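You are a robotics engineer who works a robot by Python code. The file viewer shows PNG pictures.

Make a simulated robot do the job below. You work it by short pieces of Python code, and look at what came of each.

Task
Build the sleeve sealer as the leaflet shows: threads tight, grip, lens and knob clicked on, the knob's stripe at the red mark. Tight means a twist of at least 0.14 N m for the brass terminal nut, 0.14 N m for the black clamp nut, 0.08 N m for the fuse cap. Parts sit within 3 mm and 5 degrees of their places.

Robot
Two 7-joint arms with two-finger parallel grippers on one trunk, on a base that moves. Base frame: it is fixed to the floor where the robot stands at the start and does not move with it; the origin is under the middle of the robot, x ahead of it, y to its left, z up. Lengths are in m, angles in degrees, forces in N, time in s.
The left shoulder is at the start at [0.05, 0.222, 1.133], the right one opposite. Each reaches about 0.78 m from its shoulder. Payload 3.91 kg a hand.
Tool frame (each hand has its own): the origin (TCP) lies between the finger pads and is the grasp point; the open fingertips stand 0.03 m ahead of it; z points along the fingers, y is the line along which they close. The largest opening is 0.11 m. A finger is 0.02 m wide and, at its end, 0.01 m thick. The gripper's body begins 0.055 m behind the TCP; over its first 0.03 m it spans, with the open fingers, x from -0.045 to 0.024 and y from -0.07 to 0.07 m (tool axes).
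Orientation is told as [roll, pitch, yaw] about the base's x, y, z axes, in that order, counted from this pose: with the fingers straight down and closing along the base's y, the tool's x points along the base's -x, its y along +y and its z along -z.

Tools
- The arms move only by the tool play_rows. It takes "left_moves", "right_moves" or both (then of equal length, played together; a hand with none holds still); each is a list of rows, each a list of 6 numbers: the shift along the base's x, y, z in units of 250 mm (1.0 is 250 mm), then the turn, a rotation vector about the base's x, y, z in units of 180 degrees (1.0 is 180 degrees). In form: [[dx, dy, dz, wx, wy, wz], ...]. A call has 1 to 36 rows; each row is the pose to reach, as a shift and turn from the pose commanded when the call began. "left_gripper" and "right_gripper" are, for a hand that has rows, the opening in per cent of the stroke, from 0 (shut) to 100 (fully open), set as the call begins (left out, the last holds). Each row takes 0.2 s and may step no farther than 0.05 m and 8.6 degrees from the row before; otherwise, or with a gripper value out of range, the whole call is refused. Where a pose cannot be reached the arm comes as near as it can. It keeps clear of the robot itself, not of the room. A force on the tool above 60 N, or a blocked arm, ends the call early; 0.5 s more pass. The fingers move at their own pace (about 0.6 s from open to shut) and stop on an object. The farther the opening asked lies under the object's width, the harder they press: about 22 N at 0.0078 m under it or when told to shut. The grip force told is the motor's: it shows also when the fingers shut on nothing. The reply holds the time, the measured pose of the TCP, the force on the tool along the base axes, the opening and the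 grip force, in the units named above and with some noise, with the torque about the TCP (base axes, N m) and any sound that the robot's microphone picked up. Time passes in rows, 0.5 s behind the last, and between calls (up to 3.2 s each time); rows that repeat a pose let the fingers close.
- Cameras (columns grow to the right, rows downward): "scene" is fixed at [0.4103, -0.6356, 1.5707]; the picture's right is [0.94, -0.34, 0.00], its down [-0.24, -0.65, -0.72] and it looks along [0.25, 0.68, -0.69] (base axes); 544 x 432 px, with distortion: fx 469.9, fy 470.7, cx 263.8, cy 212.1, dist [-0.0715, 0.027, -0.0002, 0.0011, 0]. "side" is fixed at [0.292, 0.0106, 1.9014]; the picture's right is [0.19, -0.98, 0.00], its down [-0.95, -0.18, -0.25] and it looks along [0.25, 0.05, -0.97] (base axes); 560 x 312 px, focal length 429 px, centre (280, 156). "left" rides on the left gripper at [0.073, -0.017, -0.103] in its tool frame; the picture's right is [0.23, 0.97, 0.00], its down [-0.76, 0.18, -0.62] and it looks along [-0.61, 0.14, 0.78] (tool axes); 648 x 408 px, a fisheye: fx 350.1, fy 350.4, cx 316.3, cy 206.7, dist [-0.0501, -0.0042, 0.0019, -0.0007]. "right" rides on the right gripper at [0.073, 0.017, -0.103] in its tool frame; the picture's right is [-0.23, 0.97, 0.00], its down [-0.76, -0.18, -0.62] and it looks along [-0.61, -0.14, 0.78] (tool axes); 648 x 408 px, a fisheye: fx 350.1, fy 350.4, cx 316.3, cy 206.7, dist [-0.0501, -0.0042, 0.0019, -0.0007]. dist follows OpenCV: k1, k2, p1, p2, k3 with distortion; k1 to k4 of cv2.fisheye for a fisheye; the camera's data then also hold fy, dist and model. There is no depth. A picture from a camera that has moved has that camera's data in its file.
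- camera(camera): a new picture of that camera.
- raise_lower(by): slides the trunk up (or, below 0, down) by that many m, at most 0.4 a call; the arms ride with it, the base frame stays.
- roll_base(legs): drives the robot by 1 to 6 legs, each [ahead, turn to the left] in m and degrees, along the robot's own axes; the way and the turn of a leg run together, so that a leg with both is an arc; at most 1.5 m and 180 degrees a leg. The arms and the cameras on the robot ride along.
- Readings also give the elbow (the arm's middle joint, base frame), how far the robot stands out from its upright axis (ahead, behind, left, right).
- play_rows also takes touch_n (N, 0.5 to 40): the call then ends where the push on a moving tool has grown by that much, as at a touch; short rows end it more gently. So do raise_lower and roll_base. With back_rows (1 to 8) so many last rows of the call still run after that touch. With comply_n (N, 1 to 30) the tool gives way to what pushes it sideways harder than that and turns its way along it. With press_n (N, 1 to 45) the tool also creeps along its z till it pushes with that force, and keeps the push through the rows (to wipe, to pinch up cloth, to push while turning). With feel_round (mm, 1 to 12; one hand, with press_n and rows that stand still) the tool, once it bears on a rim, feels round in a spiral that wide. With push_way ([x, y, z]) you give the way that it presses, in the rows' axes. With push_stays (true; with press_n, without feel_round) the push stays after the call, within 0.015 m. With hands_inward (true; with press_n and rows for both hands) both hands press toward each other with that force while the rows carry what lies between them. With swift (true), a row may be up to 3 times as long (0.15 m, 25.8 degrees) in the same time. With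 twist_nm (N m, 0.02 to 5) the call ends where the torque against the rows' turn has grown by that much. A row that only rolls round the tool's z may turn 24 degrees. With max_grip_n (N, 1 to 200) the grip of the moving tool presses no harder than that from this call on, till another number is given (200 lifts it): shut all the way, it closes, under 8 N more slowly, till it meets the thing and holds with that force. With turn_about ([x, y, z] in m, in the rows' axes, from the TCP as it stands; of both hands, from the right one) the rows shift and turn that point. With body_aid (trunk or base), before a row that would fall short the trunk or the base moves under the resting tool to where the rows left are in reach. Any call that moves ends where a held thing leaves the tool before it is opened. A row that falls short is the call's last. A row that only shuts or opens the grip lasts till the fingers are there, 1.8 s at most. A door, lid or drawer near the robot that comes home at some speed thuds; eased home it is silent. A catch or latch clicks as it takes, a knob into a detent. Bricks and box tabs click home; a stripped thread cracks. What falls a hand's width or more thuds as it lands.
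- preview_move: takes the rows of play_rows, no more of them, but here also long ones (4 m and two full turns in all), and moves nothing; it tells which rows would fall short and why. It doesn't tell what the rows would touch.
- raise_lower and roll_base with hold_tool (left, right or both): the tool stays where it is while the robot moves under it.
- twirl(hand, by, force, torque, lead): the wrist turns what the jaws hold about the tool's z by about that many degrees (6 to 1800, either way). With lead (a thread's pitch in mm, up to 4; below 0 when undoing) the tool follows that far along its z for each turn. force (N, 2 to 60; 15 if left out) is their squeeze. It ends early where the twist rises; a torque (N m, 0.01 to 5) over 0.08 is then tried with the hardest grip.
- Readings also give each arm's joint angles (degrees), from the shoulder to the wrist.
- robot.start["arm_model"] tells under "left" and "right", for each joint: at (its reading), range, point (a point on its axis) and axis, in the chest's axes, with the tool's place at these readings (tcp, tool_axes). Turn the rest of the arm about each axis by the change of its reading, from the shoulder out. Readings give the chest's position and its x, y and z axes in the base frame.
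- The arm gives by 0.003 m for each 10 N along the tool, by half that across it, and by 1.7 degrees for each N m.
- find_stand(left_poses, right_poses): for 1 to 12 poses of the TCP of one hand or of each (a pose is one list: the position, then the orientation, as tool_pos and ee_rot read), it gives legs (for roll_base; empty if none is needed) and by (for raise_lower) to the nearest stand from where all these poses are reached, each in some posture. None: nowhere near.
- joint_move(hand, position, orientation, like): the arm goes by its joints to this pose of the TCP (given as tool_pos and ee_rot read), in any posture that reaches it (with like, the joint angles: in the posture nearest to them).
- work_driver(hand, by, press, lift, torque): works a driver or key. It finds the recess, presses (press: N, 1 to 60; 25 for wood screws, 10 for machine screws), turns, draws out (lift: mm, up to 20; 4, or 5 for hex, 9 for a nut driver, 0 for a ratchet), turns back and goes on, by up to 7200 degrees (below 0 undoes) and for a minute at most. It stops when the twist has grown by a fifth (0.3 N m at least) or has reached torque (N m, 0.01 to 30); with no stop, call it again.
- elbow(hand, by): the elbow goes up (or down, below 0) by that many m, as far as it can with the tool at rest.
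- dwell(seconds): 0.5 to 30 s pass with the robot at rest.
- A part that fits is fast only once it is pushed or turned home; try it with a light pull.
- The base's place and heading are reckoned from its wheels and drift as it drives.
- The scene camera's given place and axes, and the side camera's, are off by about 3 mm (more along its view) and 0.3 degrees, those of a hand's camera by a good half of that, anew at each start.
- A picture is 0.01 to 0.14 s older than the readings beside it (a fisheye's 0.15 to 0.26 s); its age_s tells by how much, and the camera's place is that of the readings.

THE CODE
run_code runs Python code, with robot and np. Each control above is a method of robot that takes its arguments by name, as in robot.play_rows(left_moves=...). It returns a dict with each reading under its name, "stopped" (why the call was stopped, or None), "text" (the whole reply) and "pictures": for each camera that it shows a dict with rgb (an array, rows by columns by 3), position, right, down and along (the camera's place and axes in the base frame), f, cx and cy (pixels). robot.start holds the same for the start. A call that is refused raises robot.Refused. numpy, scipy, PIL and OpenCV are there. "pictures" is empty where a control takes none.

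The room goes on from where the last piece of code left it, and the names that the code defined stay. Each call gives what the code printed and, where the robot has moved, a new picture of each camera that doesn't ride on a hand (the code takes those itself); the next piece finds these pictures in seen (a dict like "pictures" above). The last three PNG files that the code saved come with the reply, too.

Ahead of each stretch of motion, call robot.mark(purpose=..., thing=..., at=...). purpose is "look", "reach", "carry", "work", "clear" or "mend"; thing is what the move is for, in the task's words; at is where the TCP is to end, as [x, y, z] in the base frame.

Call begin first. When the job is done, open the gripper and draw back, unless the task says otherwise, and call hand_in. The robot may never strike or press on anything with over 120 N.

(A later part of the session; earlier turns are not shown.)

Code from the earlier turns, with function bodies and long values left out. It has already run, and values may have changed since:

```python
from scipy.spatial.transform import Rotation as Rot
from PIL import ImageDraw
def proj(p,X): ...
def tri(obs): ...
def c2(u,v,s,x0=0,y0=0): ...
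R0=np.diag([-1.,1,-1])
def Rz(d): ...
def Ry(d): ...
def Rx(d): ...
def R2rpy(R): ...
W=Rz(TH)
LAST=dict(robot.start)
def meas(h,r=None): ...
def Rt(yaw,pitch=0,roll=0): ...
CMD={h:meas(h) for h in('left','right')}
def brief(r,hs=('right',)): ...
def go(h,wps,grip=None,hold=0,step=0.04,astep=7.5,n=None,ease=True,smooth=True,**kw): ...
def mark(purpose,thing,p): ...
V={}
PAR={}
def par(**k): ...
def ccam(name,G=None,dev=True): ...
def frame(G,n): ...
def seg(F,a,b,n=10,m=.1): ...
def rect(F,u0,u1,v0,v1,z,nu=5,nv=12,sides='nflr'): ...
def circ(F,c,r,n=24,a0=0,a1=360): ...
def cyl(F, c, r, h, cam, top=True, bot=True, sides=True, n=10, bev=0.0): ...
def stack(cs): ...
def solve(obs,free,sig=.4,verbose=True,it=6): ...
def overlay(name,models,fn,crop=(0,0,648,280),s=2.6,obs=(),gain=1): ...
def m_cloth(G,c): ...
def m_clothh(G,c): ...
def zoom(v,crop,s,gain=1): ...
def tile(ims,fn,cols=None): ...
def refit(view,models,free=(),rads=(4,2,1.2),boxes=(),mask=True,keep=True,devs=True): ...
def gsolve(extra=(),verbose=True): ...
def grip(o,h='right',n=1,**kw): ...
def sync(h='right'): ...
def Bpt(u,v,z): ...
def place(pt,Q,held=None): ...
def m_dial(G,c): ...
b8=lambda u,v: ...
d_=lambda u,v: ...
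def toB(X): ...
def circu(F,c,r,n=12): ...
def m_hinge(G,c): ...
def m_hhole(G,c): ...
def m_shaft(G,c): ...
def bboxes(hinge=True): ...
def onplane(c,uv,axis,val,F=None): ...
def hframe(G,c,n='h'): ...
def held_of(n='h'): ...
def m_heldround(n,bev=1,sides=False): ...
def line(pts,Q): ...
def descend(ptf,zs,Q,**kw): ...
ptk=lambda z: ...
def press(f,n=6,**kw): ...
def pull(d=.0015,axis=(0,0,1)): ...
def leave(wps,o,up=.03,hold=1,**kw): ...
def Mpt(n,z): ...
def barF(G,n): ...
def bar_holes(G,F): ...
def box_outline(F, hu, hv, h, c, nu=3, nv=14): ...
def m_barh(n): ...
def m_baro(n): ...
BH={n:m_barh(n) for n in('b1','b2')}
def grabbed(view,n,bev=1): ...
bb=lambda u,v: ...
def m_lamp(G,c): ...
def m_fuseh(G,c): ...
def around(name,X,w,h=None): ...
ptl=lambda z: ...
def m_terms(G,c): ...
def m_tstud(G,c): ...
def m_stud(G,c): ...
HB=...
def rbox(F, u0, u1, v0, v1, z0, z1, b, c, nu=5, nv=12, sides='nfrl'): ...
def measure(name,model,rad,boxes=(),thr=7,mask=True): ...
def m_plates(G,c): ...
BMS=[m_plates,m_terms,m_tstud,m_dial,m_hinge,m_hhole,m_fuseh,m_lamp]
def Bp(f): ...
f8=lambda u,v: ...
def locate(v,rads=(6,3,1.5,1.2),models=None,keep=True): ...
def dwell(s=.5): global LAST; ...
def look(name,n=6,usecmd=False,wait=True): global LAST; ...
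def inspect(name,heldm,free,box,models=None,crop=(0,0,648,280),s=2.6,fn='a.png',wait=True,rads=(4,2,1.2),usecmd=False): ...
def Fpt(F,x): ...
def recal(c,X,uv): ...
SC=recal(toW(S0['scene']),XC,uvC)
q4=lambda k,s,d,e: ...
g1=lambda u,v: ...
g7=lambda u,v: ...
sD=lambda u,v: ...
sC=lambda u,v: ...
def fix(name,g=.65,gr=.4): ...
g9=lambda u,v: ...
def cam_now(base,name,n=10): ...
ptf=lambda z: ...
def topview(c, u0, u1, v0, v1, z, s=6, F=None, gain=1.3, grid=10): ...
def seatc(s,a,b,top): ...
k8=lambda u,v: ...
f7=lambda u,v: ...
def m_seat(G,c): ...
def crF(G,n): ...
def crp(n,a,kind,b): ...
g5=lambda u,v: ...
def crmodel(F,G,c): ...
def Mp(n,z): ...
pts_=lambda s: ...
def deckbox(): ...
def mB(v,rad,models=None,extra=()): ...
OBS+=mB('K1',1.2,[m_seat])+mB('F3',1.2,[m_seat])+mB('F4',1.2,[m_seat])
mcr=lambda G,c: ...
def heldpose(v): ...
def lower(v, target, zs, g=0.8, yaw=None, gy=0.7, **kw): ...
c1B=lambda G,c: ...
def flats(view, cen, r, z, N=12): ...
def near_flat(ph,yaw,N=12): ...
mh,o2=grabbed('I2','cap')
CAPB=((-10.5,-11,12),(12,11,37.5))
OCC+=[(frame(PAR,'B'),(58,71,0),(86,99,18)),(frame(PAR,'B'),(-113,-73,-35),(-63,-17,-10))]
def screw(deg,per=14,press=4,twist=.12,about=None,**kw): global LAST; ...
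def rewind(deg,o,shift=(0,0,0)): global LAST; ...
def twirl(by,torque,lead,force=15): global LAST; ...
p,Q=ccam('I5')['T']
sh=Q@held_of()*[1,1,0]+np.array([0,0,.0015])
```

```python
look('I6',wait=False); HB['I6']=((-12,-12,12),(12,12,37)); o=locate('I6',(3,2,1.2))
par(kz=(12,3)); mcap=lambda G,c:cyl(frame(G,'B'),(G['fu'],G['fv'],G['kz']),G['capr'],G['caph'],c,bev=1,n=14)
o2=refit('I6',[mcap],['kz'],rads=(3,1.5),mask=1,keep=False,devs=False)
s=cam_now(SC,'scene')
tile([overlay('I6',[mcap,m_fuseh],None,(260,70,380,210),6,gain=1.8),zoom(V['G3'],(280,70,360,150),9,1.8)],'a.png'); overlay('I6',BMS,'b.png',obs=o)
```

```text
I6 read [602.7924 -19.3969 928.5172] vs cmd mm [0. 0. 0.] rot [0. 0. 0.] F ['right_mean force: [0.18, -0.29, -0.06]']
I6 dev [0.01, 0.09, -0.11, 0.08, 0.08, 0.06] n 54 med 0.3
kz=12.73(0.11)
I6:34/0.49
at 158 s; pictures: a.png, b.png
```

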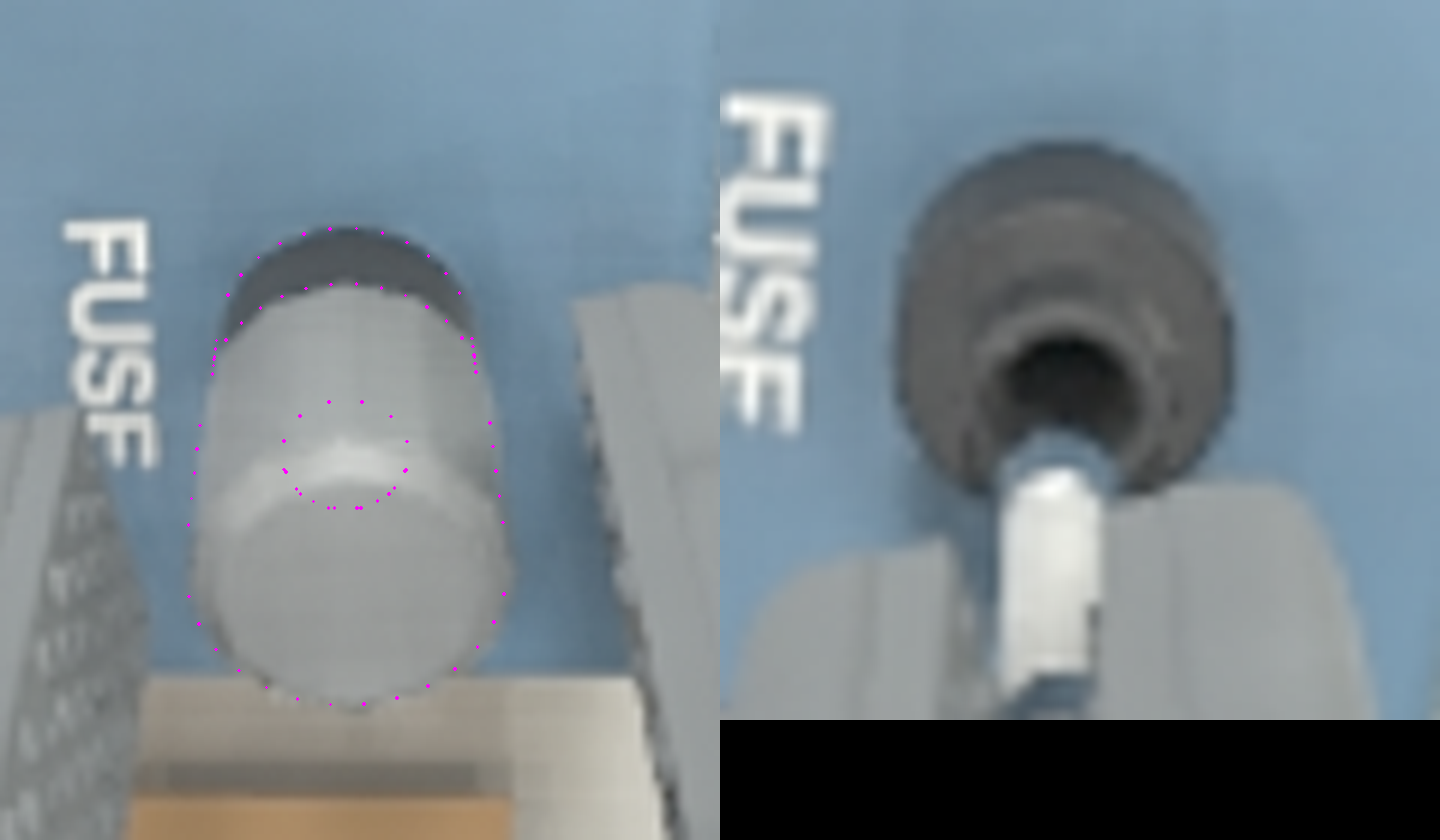

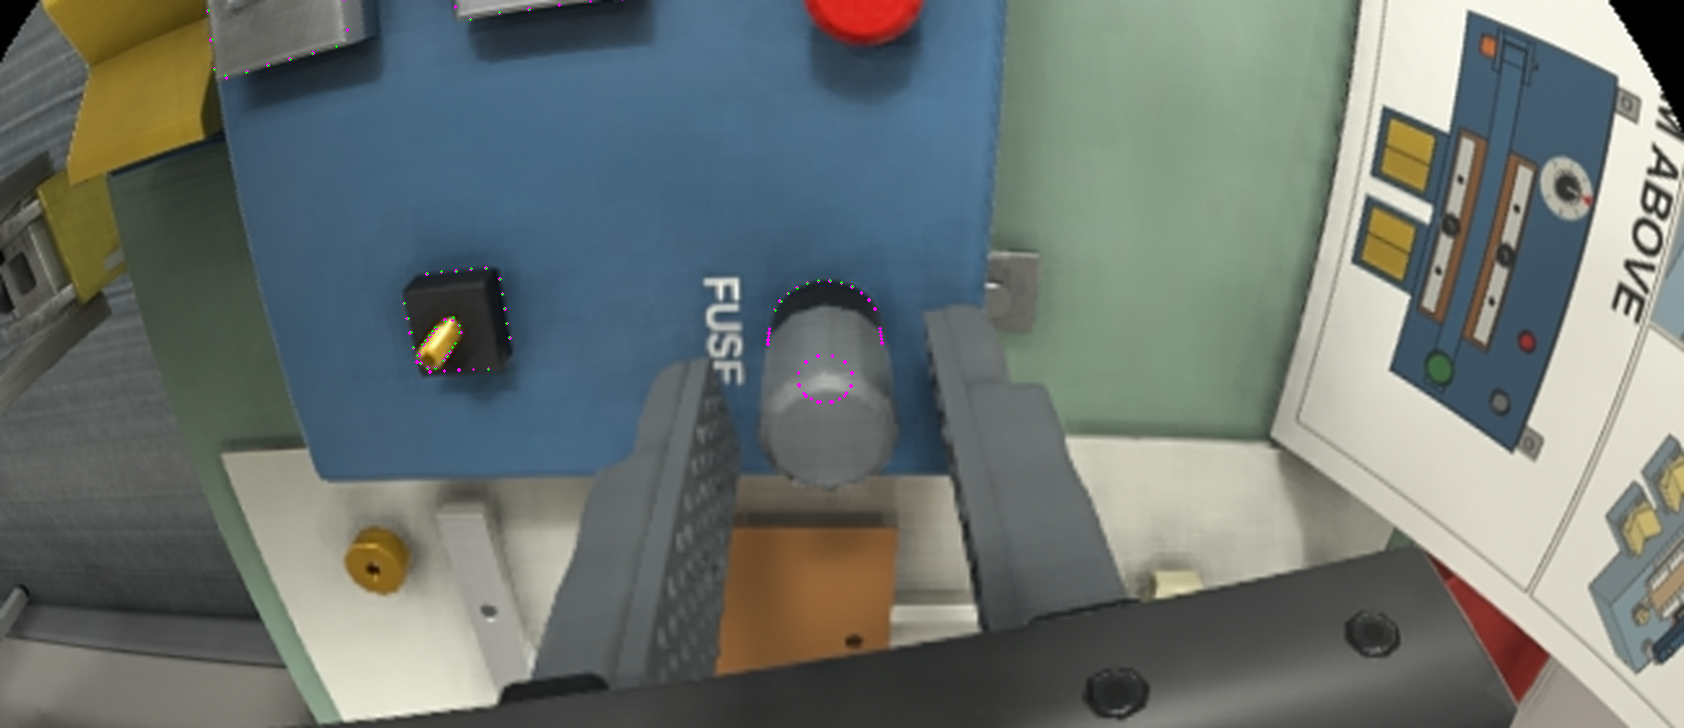

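```python
c=ccam('G3'); F=frame(PAR,'B')
print('shoulder:',[(z,np.hypot(*(onplane(c,c2(432,203,9,270,70),2,z)[:2]-[PAR['fu'],PAR['fv']])).round(2)) for z in(10,11,12,13,14)])
i3=lambda u,v:(ccam('I3'),c2(u,v,2.6)); h1=lambda u,v:(ccam('H1'),c2(u,v,2.6)); g3=lambda u,v:(ccam('G3'),c2(u,v,2.6)); h3=lambda u,v:(ccam('H3'),c2(u,v,2.6)); i1=lambda u,v:(ccam('I1'),c2(u,v,2.6))
print('strip right far top',*tri([i3(52,496),h1(1494,331),sC(830,408)])); print('strip right near top',*tri([i3(46,467),h1(1437,333),sC(810,419)]))
print('strip left far top',*tri([i3(483,537),g3(1133,545),sC(566,185)])); print('strip left near top',*tri([i3(478,502),g3(1087,541),sC(545,197)]))
print('eyelet R',*tri([g1(666,24),h1(1239,377),h3(243,141),i1(1586,447)])); print('eyelet L',*tri([i3(500,383),g3(984,503)]))
zoom(V['H1'],(420,60,620,200),7).save('a.png'); zoom(V['I3'],(0,110,230,280),6.5).save('b.png'); tile([zoom(V['G1'],(225,0,295,55),11),zoom(V['H3'],(65,20,135,85),11)],'c.png')
```

```text
shoulder: [(10, np.float64(9.18)), (11, np.float64(9.54)), (12, np.float64(9.9)), (13, np.float64(10.26)), (14, np.float64(10.62))]
strip right far top [ 0.721  -0.3358  0.8392] [[0.3, -1.1], [-1.1, 0.6], [0.4, -0.8]]
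strip right near top [ 0.7072 -0.3354  0.8381] [[-0.4, -0.7], [0.5, -1.6], [0.3, -0.1]]
strip left far top [ 0.7215 -0.1204  0.8354] [[0.9, -1.6], [0.1, 0.9], [0.3, -0.3]]
strip left near top [ 0.7054 -0.1207  0.8355] [[0.4, -3.0], [1.4, 1.1], [0.2, -0.4]]
eyelet R [ 0.6668 -0.3466  0.8315] [[-0.6, 0.5], [0.3, -1.0], [0.2, -0.4], [0.1, 0.3]]
eyelet L [ 0.6655 -0.111   0.8322] [[-0.2, 0.2], [-0.2, -0.2]]
at 158 s; pictures: a.png, b.png, c.png
```

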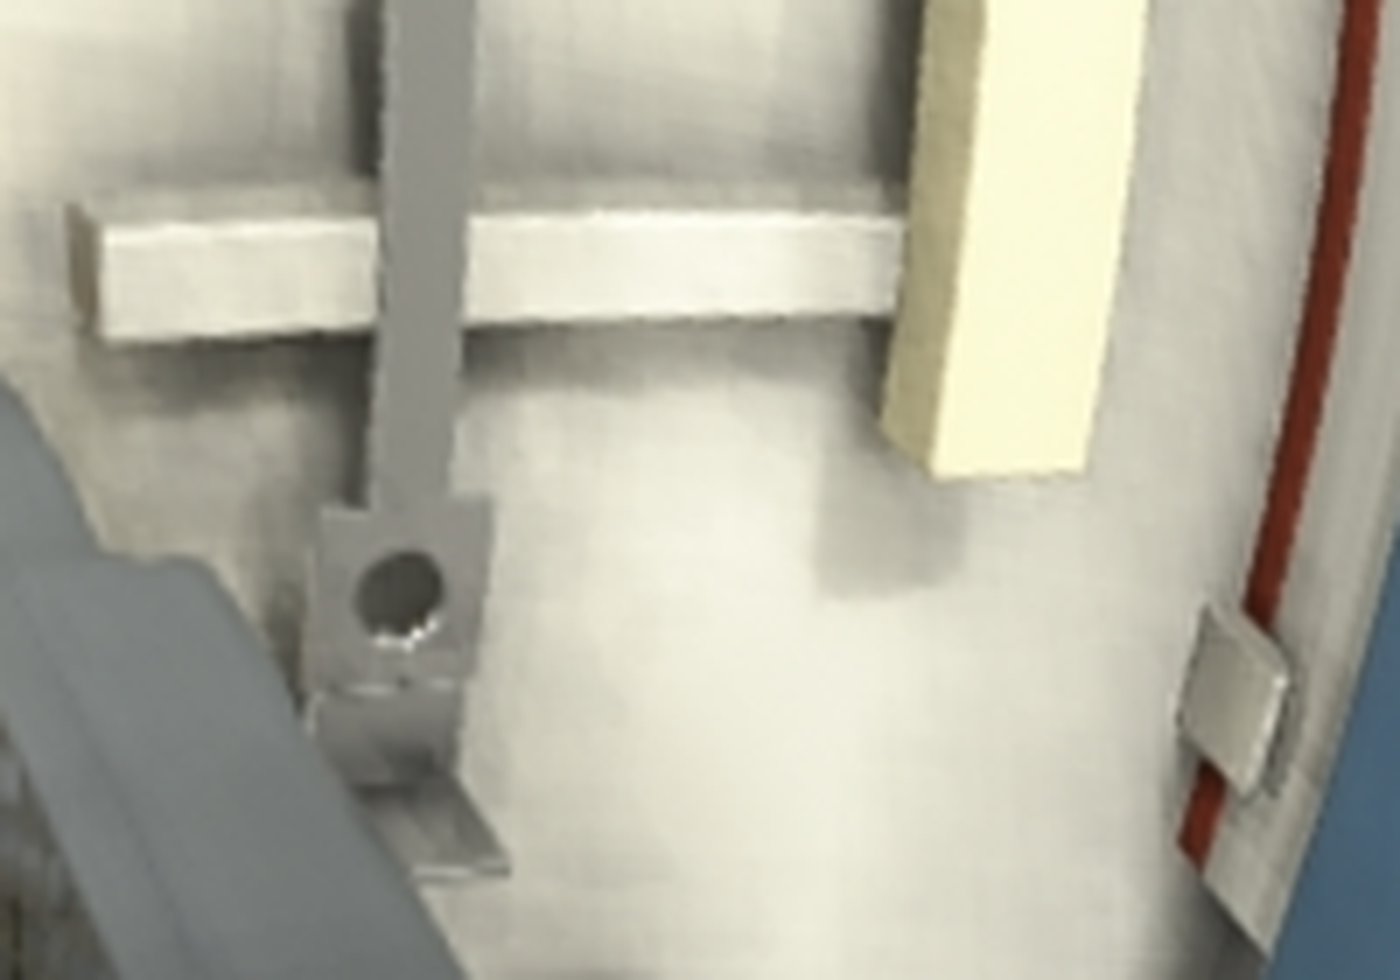

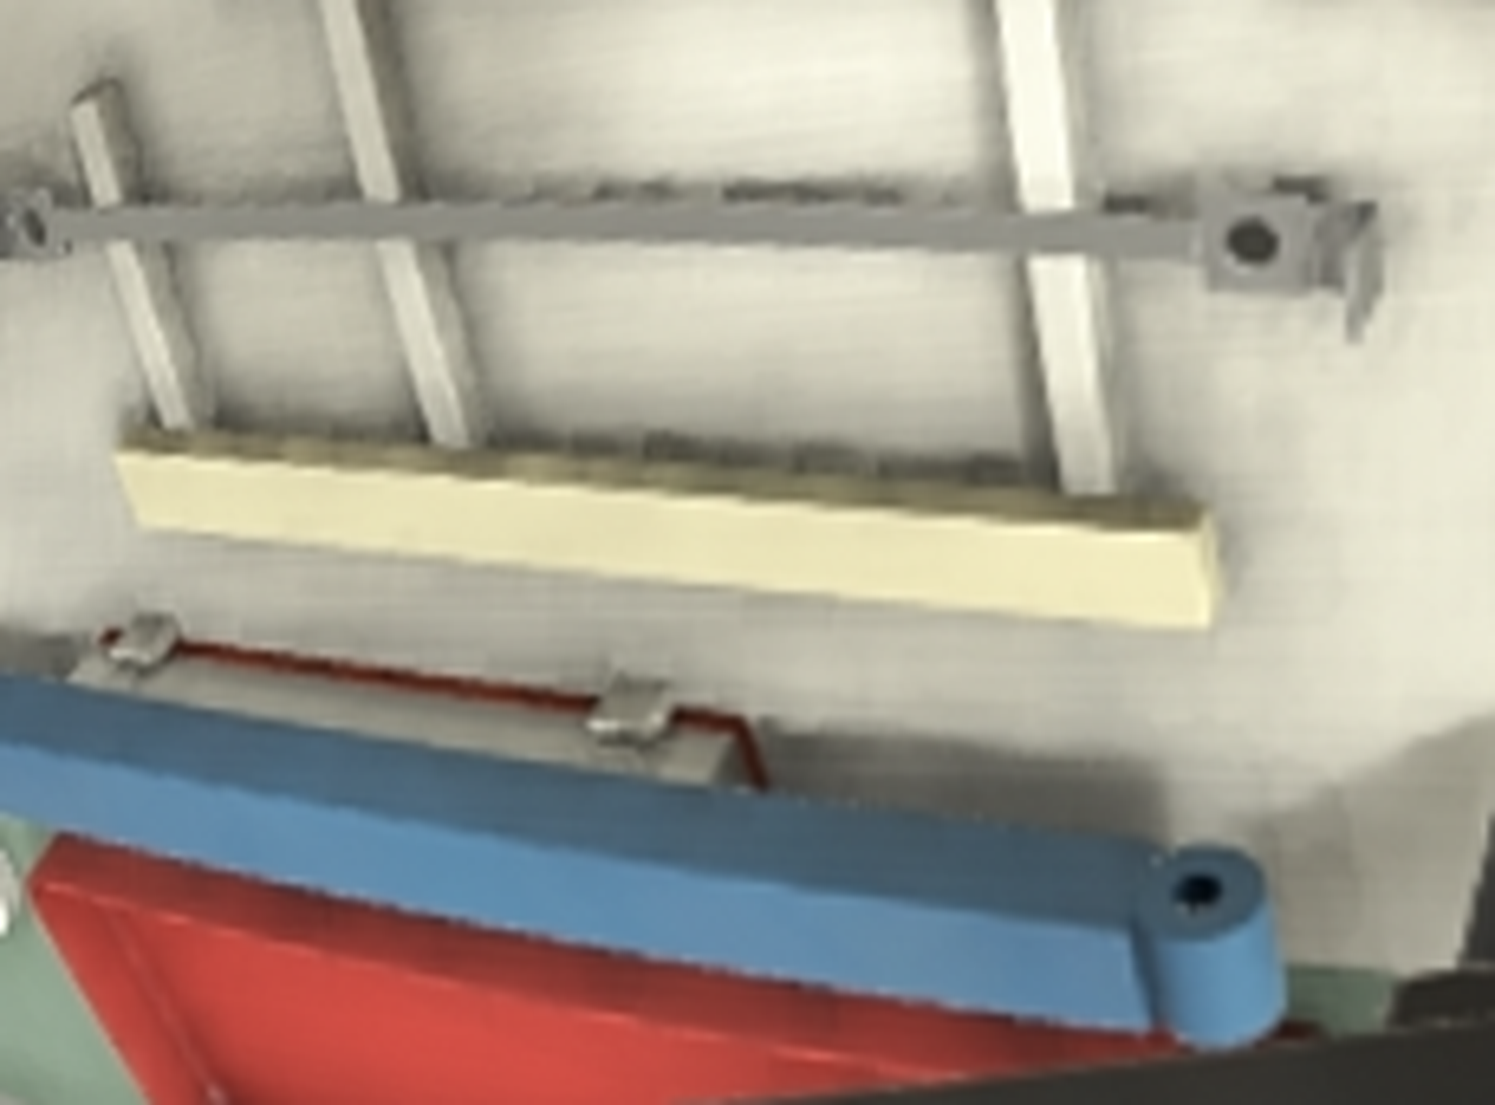

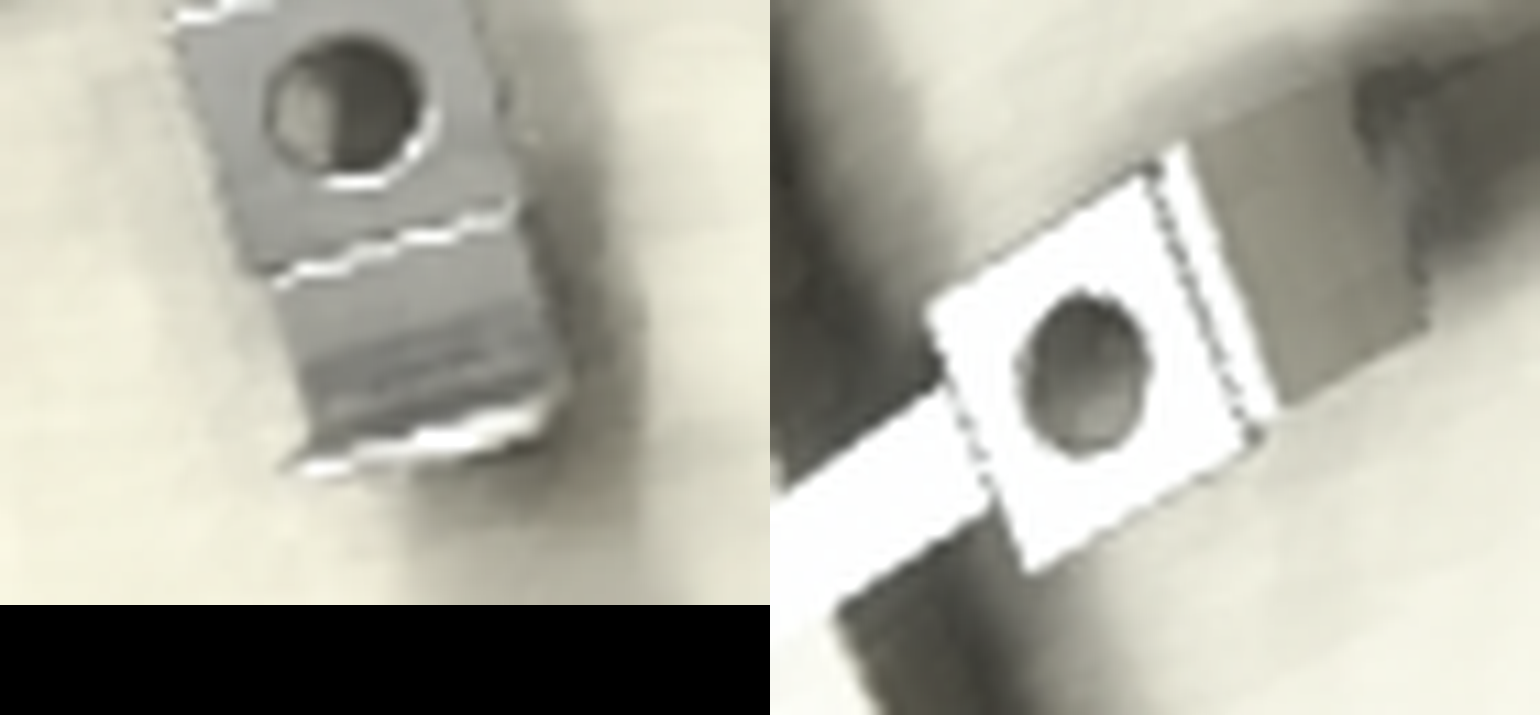

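```python
BMS.remove(m_fuseh)
def m_fusel(G,c): return cyl(frame(G,'B'),(G['fu'],G['fv'],G['dz']-.3),G['fr'],10,c,top=False,n=12)
def m_cap(G,c): return cyl(frame(G,'B'),(G['fu'],G['fv'],G['kz']),G['capr'],G['caph'],c,bev=1,n=10)
def m_lens(G,c): return cyl(frame(G,'B'),(G['lu'],G['lv'],G['dz']-.3),G['lensr'],G['lensh'],c,bev=1,n=10)
BMS+=[m_fusel]
par(Su=(714,4),Sv=(-228,4),Sz=(839,3),Syaw=(0,2),Sw=(8,2),SL=(107.5,3),Sh=(8,2))
def stripm(F,G,c):
    d=F[1].T@(c['position']*1e3-F[0]); o=rect(F,-G['Sw'],G['Sw'],-G['SL'],G['SL'],0,4,26)
    s=np.sign(d[0]); X,T=seg(F,(s*G['Sw'],-G['SL'],-G['Sh']),(s*G['Sw'],G['SL'],-G['Sh']),20,.02)
    if abs(d[0])<G['Sw']+35: T=T*np.nan
    return o+[(X,T)]
m_strip=lambda G,c:stripm(frame(G,'S'),G,c)
def Sp(a,b,z=0): return lambda G,c:Fpt(frame(G,'S'),(a*G['Sw'],b*G['SL'],-z*G['Sh']))
h7=lambda u,v:c2(u,v,7,420,60)[None]; i65=lambda u,v:c2(u,v,6.5,0,110)[None]
PS=[dict(view='H1',pt=Sp(-1,-1),m=h7(932,478)),dict(view='H1',pt=Sp(1,-1),m=h7(1085,471)),dict(view='H1',pt=Sp(-1,-1,1),m=h7(882,428)),dict(view='I3',pt=Sp(-1,-1),m=i65(115,455)),dict(view='I3',pt=Sp(1,-1),m=i65(142,526)),dict(view='I3',pt=Sp(-1,1),m=i65(1195,530)),dict(view='I3',pt=Sp(1,1),m=i65(1206,627)),dict(view='G3',pt=Sp(-1,1),m=c2(1087,543,2.6)[None],w=.5),dict(view='G3',pt=Sp(1,1),m=c2(1133,546,2.6)[None],w=.5)]
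SPn=['Su','Sv','Sz','Syaw','Sw','SL','Sh']; solve(PS,SPn)
par(Eu=(666,3),Ev=(-229,3),Ez=(832.3,2),Eyaw=(0,2),Ew=(3.5,1),Er=(3.2,1),Ep=(118,.4),Ee=(7,1.5))
def elemm(F,G,c,n=24):
    o=[seg(F,(s*G['Ew'],-108,0),(s*G['Ew'],108,0),n,.01) for s in(1,-1)]
    for b in(1,-1): o+=[circ(F,(0,b*G['Ep'],0.3),G['Er'],10)]+[seg(F,(s*G['Ee'],b*G['Ep']-5,0),(s*G['Ee'],b*G['Ep']+5,0),3,.05) for s in(1,-1)]
    return o
m_elem=lambda G,c:elemm(frame(G,'E'),G,c); EPn=['Eu','Ev','Ez','Eyaw','Ew','Er','Ee']
for rad in(2,1.2):
    o=[measure(v,m_strip,rad) for v in('H1','I3','G3','K1','B1','S1','H3')]+[measure(v,m_elem,rad) for v in('H1','I3','G3','G1','H3','I1','K1','B1')]+[measure(v,m,1.5) for v in('I3','G3') for m in(m_cloth,m_clothh,BH['b1'])]
    o=[x for x in o if x['ok'].sum()>2]; solve(PS+o,SPn+EPn,verbose=False)
OBS+=PS+o; gsolve(SPn+EPn+['Ep','Cu','Cv','Cz','Cyaw','Cw','Cl','tv'])
overlay('I3',[m_strip,m_elem],'a.png',(0,110,230,230),6.5,obs=o); overlay('H1',[m_strip,m_elem],'b.png',(420,0,620,200),5,obs=o)
```

```text
Su=715.00(0.49) Sv=-228.80(0.33) Sz=836.71(0.58) Syaw=0.78(0.09) Sw=7.92(0.14) SL=108.05(0.15) Sh=7.62(0.38)
H1:2/0.23  H1:2/0.15  H1:2/0.09  I3:2/0.42  I3:2/0.06  I3:2/0.16  I3:2/0.53  G3:2/0.82  G3:2/0.51
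mx=-0.45(0.18) my=-1.45(0.13) mz=-1.84(0.30) ma=-0.01(0.03) mb=-0.07(0.04) mc=-0.20(0.05) Bu=531.98(0.22) Bv=105.21(0.21) Bz=879.08(0.35) Byaw=0.41(0.04) Mz=823.48(0.36) Su=713.65(0.27) Sv=-227.75(0.26) Sz=838.69(0.41) Syaw=0.50(0.06) Sw=7.86(0.04) SL=107.83(0.13) Sh=7.04(0.11) Eu=665.99(0.22) Ev=-228.54(0.22) Ez=831.97(0.37) Eyaw=0.35(0.05) Ew=3.27(0.04) Er=3.30(0.04) Ee=7.06(0.06) Ep=117.89(0.11) Cu=583.90(0.19) Cv=-194.27(0.19) Cz=832.68(0.35) Cyaw=0.43(0.05) Cw=41.00(0.05) Cl=90.00(0.07) tv=118.12(0.10)
   I1 [0.18, -0.16, -1.01, -0.1, 0.12, 0.04] med 0.24
   I2 [0.37, 0.23, -0.04, -0.14, -0.03, -0.04] med 0.18
   I3 [0.25, -0.51, -0.38, 0.08, 0.1, -0.12] med 0.18
   I4 [-0.39, 0.09, -0.25, -0.15, 0.08, -0.02] med 0.14
   I5 [-1.0, -0.9, -0.71, 0.01, -0.06, 0.14] med 0.17
   I6 [0.07, 0.1, -0.02, 0.08, 0.07, 0.04] med 0.27
at 158 s; pictures: a.png, b.png
```

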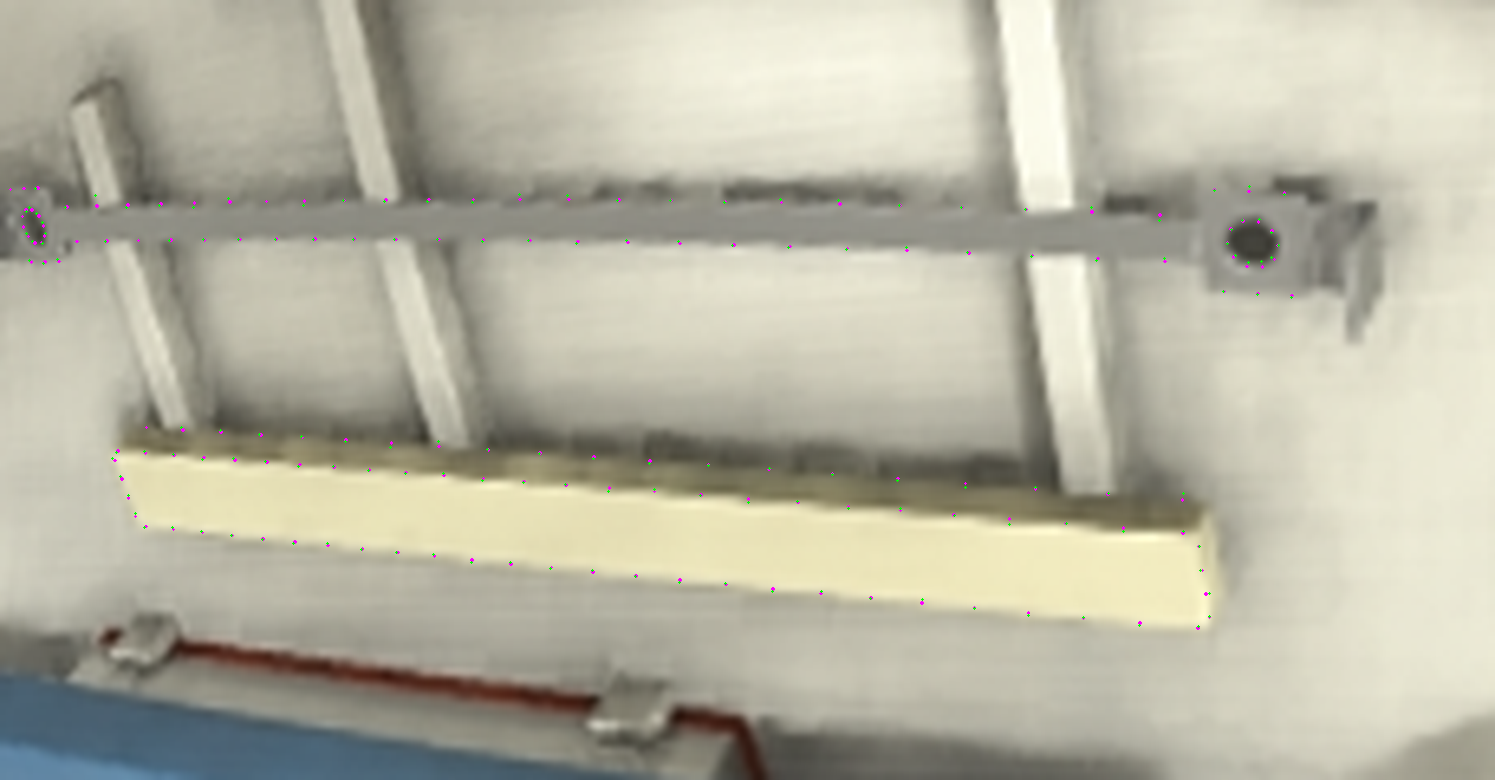

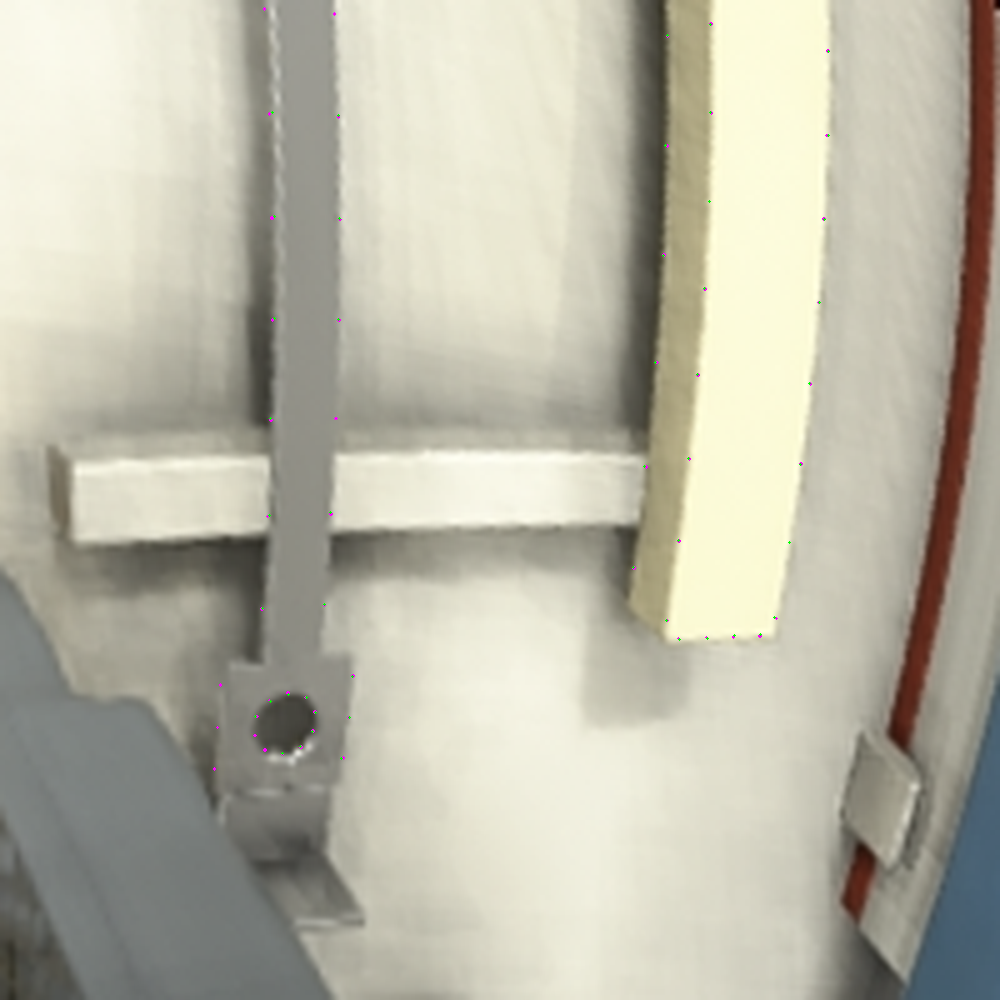

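```python
fix('I6',1,.5)
OCC+=[(frame(PAR,'B'),(59,-136,13),(81,-114,37)),(frame(PAR,'B'),(66,-69,0),(84,-51,15))]
Sf=frame(PAR,'S'); Qc=Rt(-90+PAR['Syaw']); gS=lambda z:Fpt(Sf,(0,-74,z))
p,Q=CMD['right']
mark('reach','strip',gS(24))
go('right',[(p+[0,0,.032],Q),((0.66,-0.16,0.96),Rt(-85)),(gS(80),Qc),(gS(50),Qc)],grip=.030)
look('J1',usecmd=True); ML=[m_strip,m_elem,m_cloth,m_clothh]; o=refit('J1',ML,rads=(3,2,1.2))
overlay('J1',ML,'a.png',obs=o)
```

```text
fix I6 [602.864  -19.293  928.4986] vs cmd mm [ 0.07  0.1  -0.02] rot [0.08 0.07 0.04]
t 160.9 stopped: None
right pos [ 0.7157 -0.3019  0.8875] d_cmd mm [ 1.4 -0.1 -1.2] drot [ 0.1 -0.3  0. ] F [1.2 0.1 0. ] T [ 0.03  0.02 -0.03] open 0.0299 grip 0.1 q [55.7, 65.4, -65.9, 69.6, -100.2, 77.9, -76.4]
  >> right joints allow a turn about the tool's z of: [250.0, -90.0]
J1 read [ 714.577  -302.0515  888.2671] vs cmd mm [ 0.29 -0.3  -0.42] rot [ 0.04 -0.21  0.06] F ['right_mean force: [0.45, -0.03, -0.24]']

J1:28/0.32  J1:19/0.30  J1:26/0.08  J1:27/0.30
J1 dev [0.51, 1.09, -0.78, -0.03, -0.04, 0.11]
at 161 s; pictures: scene, side, a.png
```

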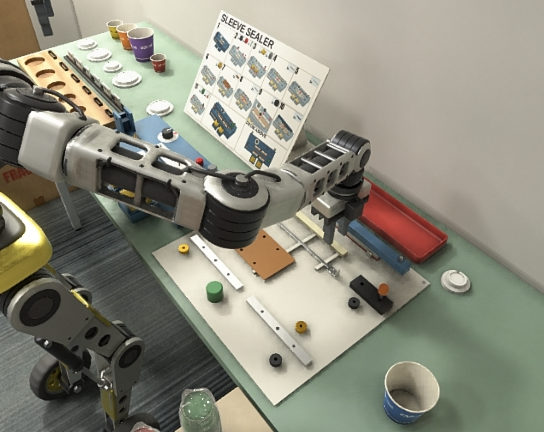

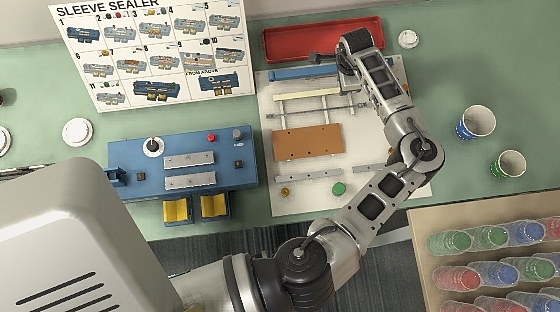

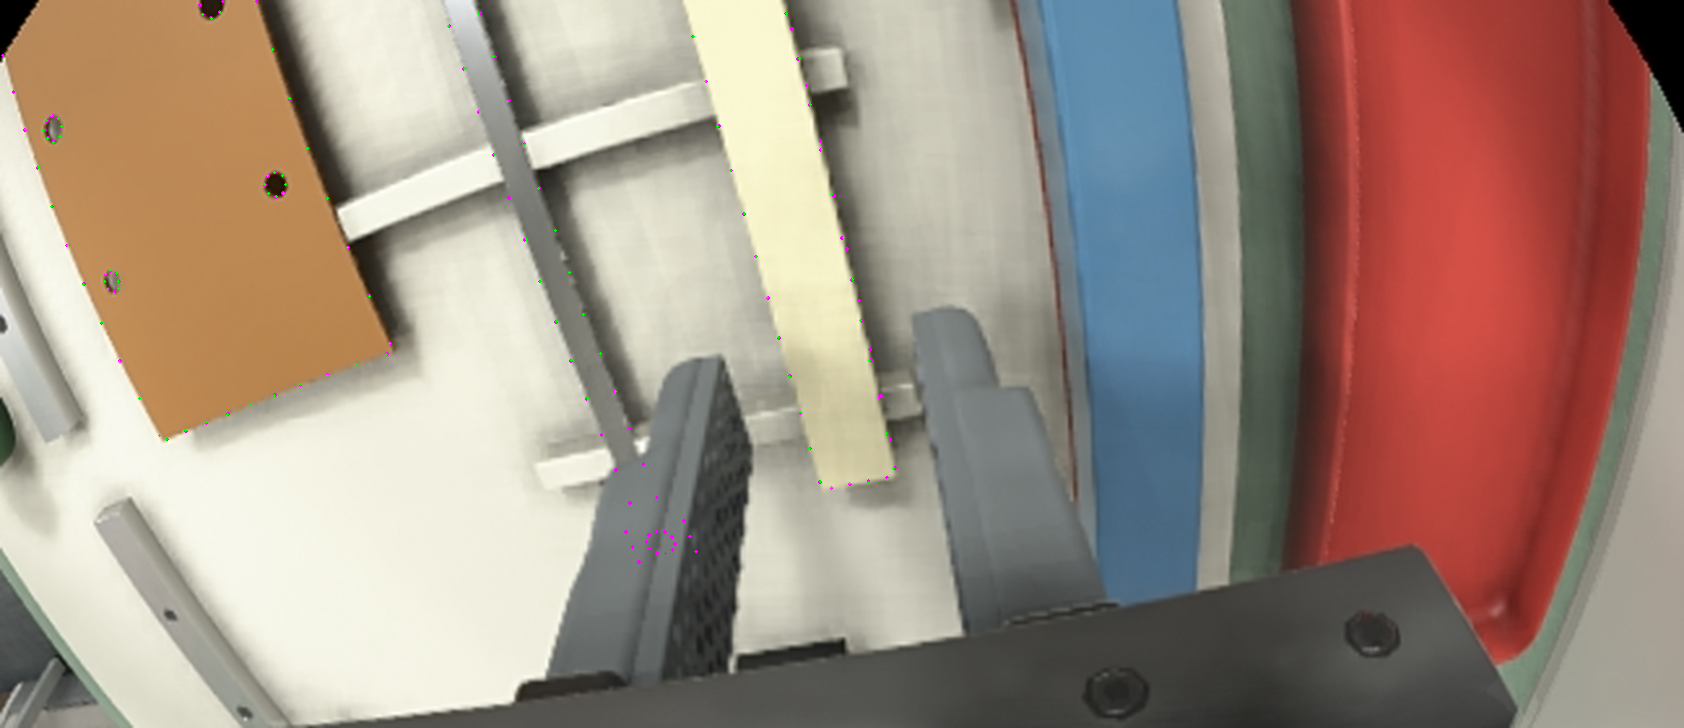

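```python
gsolve(SPn); fix('J1'); Sf=frame(PAR,'S')
go('right',[(gS(24),Qc)],step=.012); grip(0)
look('J2',usecmd=True); o=refit('J2',ML[1:],rads=(3,2,1.2))
def heldinit(view,F,sx=2,sz=.3):
    p,Q=ccam(view)['T']; h=Q.T@(F[0]-p*1e3); Rr=Q.T@F[1]@R0.T; e=Rot.from_matrix(Rr).as_euler('XYZ',degrees=True)
    par(hx=(h[0],sx),hy=(0,1.5),hz_=(h[2],sz),hra=(e[0],.3),hrb=(e[1],.3),hrc=(e[2],1.5)); print('expected',h.round(2),e.round(2))
heldinit('J2',Sf)
mh=lambda G,c:stripm(hframe(G,c),G,c)
o2=refit('J2',[mh],['hx','hy','hz_','hrc'],rads=(3,1.5,1.2),mask=1,keep=False,devs=False)
overlay('J2',ML[1:]+[mh],'a.png',obs=o+o2)
```

```text
mx=-0.40(0.17) my=-1.44(0.13) mz=-1.89(0.30) ma=-0.01(0.03) mb=-0.08(0.04) mc=-0.19(0.05) Bu=532.01(0.22) Bv=105.20(0.21) Bz=879.17(0.35) Byaw=0.39(0.04) Mz=823.57(0.36) Su=713.59(0.23) Sv=-227.84(0.24) Sz=838.83(0.37) Syaw=0.45(0.05) Sw=7.86(0.03) SL=107.83(0.12) Sh=7.03(0.11)
   I2 [0.3, 0.18, -0.03, -0.14, -0.03, -0.05] med 0.18
   I3 [0.25, -0.55, -0.32, 0.08, 0.09, -0.13] med 0.17
   I4 [-0.35, 0.05, -0.22, -0.15, 0.08, -0.02] med 0.14
   I5 [-0.99, -0.91, -0.68, 0.01, -0.05, 0.14] med 0.17
   I6 [0.08, 0.04, 0.03, 0.08, 0.07, 0.04] med 0.27
   J1 [0.41, 0.94, -0.76, -0.02, -0.03, 0.09] med 0.19
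fix J1 [ 714.9899 -301.1141  887.5046] vs cmd mm [ 0.7   0.63 -1.18] rot [ 0.02 -0.24  0.15]
t 162.7 stopped: None
right pos [ 0.7143 -0.303   0.8637] d_cmd mm [ 0.1 -1.2  0.9] drot [ 0.1 -0.3  0. ] F [-0.3  0.1 -0.5] T [0.02 0.   0.02] open 0.0299 grip 0.0 q [53.4, 63.9, -66.5, 67.2, -100.4, 74.7, -77.3]
  >> right joints allow a turn about the tool's z of: [250.0, -90.0]
t 163.3 stopped: None
right pos [ 0.7147 -0.3028  0.8639] d_cmd mm [ 0.5 -1.   1.1] drot [-0.2  0.1  0.1] F [-0.4 -0.1  0. ] T [ 0.04 -0.03  0.02] open 0.0151 grip 22.2 q [53.6, 63.7, -66.7, 66.9, -100.7, 75.1, -77.2]
  >> left_mean force: [0.22, 0.26, -0.07]
  >> right_mean force: [0.22, 0.38, 0.13]
  >> right joints allow a turn about the tool's z of: [250.0, -90.0]
J2 read [ 714.4044 -302.6574  863.1051] vs cmd mm [ 0.23 -0.82  0.28] rot [-0.21  0.01  0.08] F ['right_mean force: [-0.25, 0.17, 0.22]']

J2:20/0.22  J2:24/0.11  J2:21/0.20
J2 dev [-0.45, 0.22, -0.04, -0.08, -0.01, -0.02]
expected [74.72  0.36 23.87] [ -0.     0.28 -89.9 ]
hx=74.17(0.29) hy=0.55(0.09) hz_=23.68(0.28) hrc=-89.50(0.11)
J2:16/0.17
at 164 s; pictures: scene, side, a.png
```

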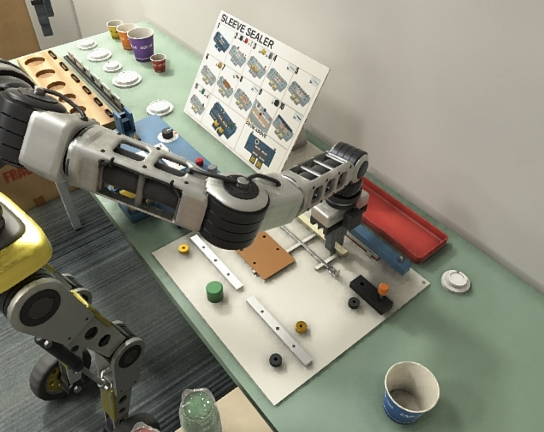

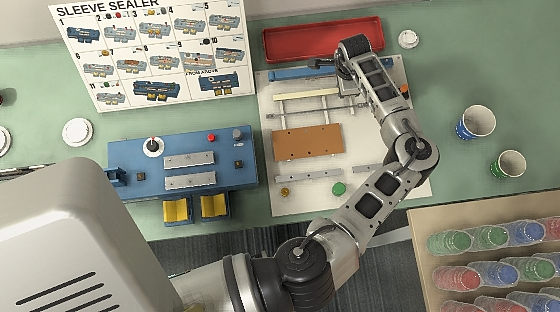

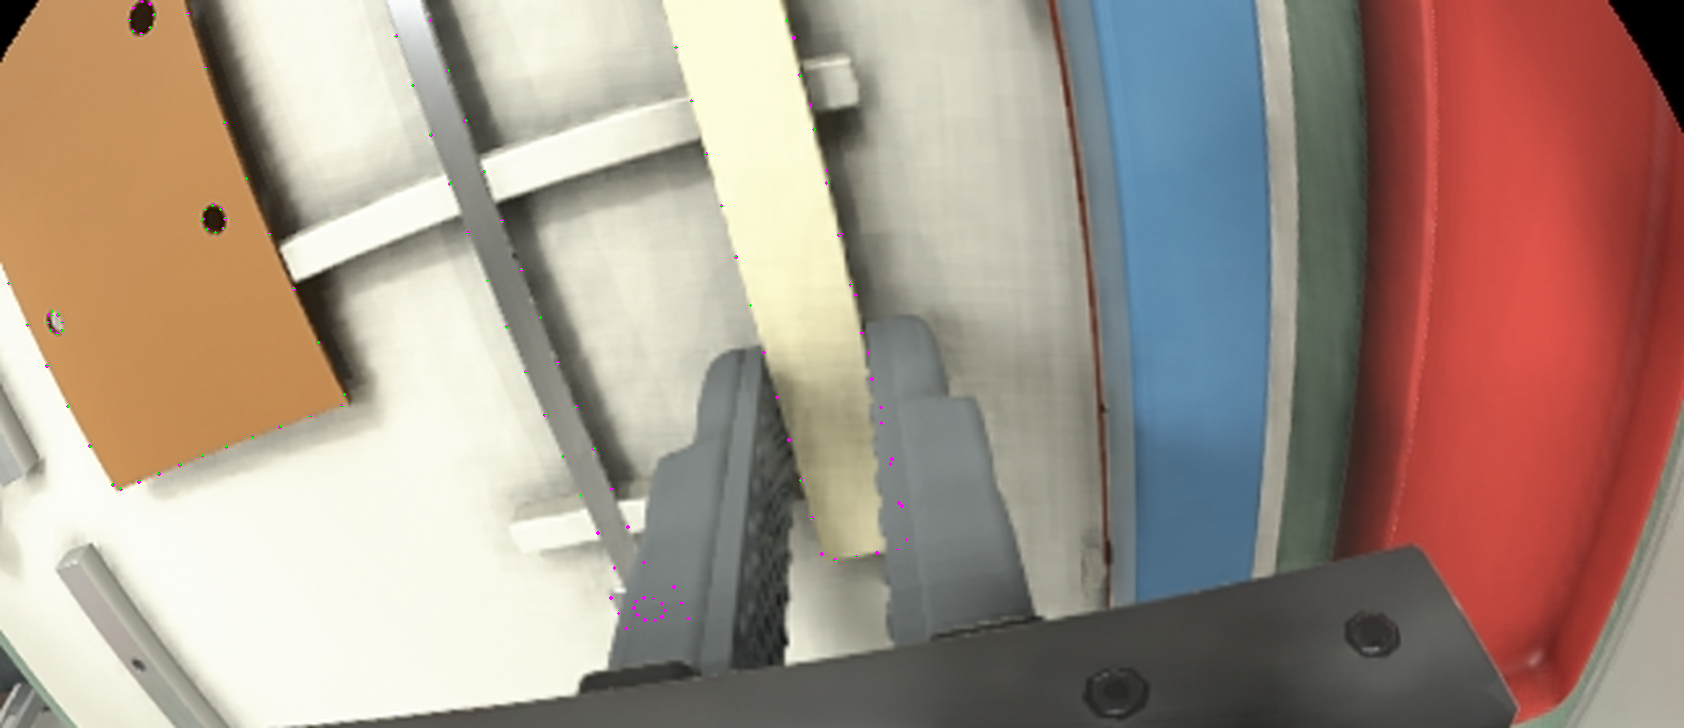

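```python
fix('J2',.5,0); HELD=held_of(); p,Q=CMD['right']
def Qheld(yawB): 
    # tool orientation that makes the held frame level with this yaw in B
    Rr=Rx(PAR.get('hra',0))@Ry(PAR.get('hrb',0))@Rz(PAR.get('hrc',0)); return Rz(PAR['Byaw']+yawB)@(Rr@R0).T
Qs=Qheld(0); print(R2rpy(Qs))
mark('carry','strip',place(Bpt(0,0,9),Qs)[0])
go('right',[(p+[0,0,.03],Q),(p+[-.025,.005,.075],Q)])
look('J3',usecmd=True)
c=ccam('J3'); F=hframe(PAR,c); s=cam_now(SC,'scene'); X=stack(rect(F,-8,8,-108,108,0,3,20))[0]; uv=proj(s,X)
x0,y0=(uv.min(0)-12).astype(int); x1,y1=(uv.max(0)+12).astype(int); im=zoom(s,(x0,y0,x1,y1),9); d=ImageDraw.Draw(im)
for x,y in (uv-[x0,y0]+.5)*9: d.ellipse((x-1.5,y-1.5,x+1.5,y+1.5),fill=(255,0,255))
im.save('a.png'); overlay('J3',[mh],'b.png',(200,0,420,240),4)
```

```text
fix J2 [ 713.9551 -302.4396  863.0635] vs cmd mm [-0.22 -0.6   0.23] rot [-0.28  0.    0.06]
[ -0.0034  -0.2827 -89.1098]
t 165.2 stopped: None
right pos [ 0.6888 -0.296   0.9383] d_cmd mm [-0.3  1.1  0.4] drot [0.1 0.1 0.1] F [ 0.2  0.  -1. ] T [-0.05 -0.03 -0.03] open 0.0151 grip 22.1 q [57.3, 73.2, -63.8, 82.3, -98.1, 83.5, -71.2]
  >> right joints allow a turn about the tool's z of: [240.0, -100.0]
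J3 read [ 689.2878 -297.3205  937.9863] vs cmd mm [ 0.22 -0.18  0.04] rot [0.07 0.09 0.08] F ['right_mean force: [-0.27, -0.03, -0.35]']
at 166 s; pictures: scene, side, a.png, b.png
```

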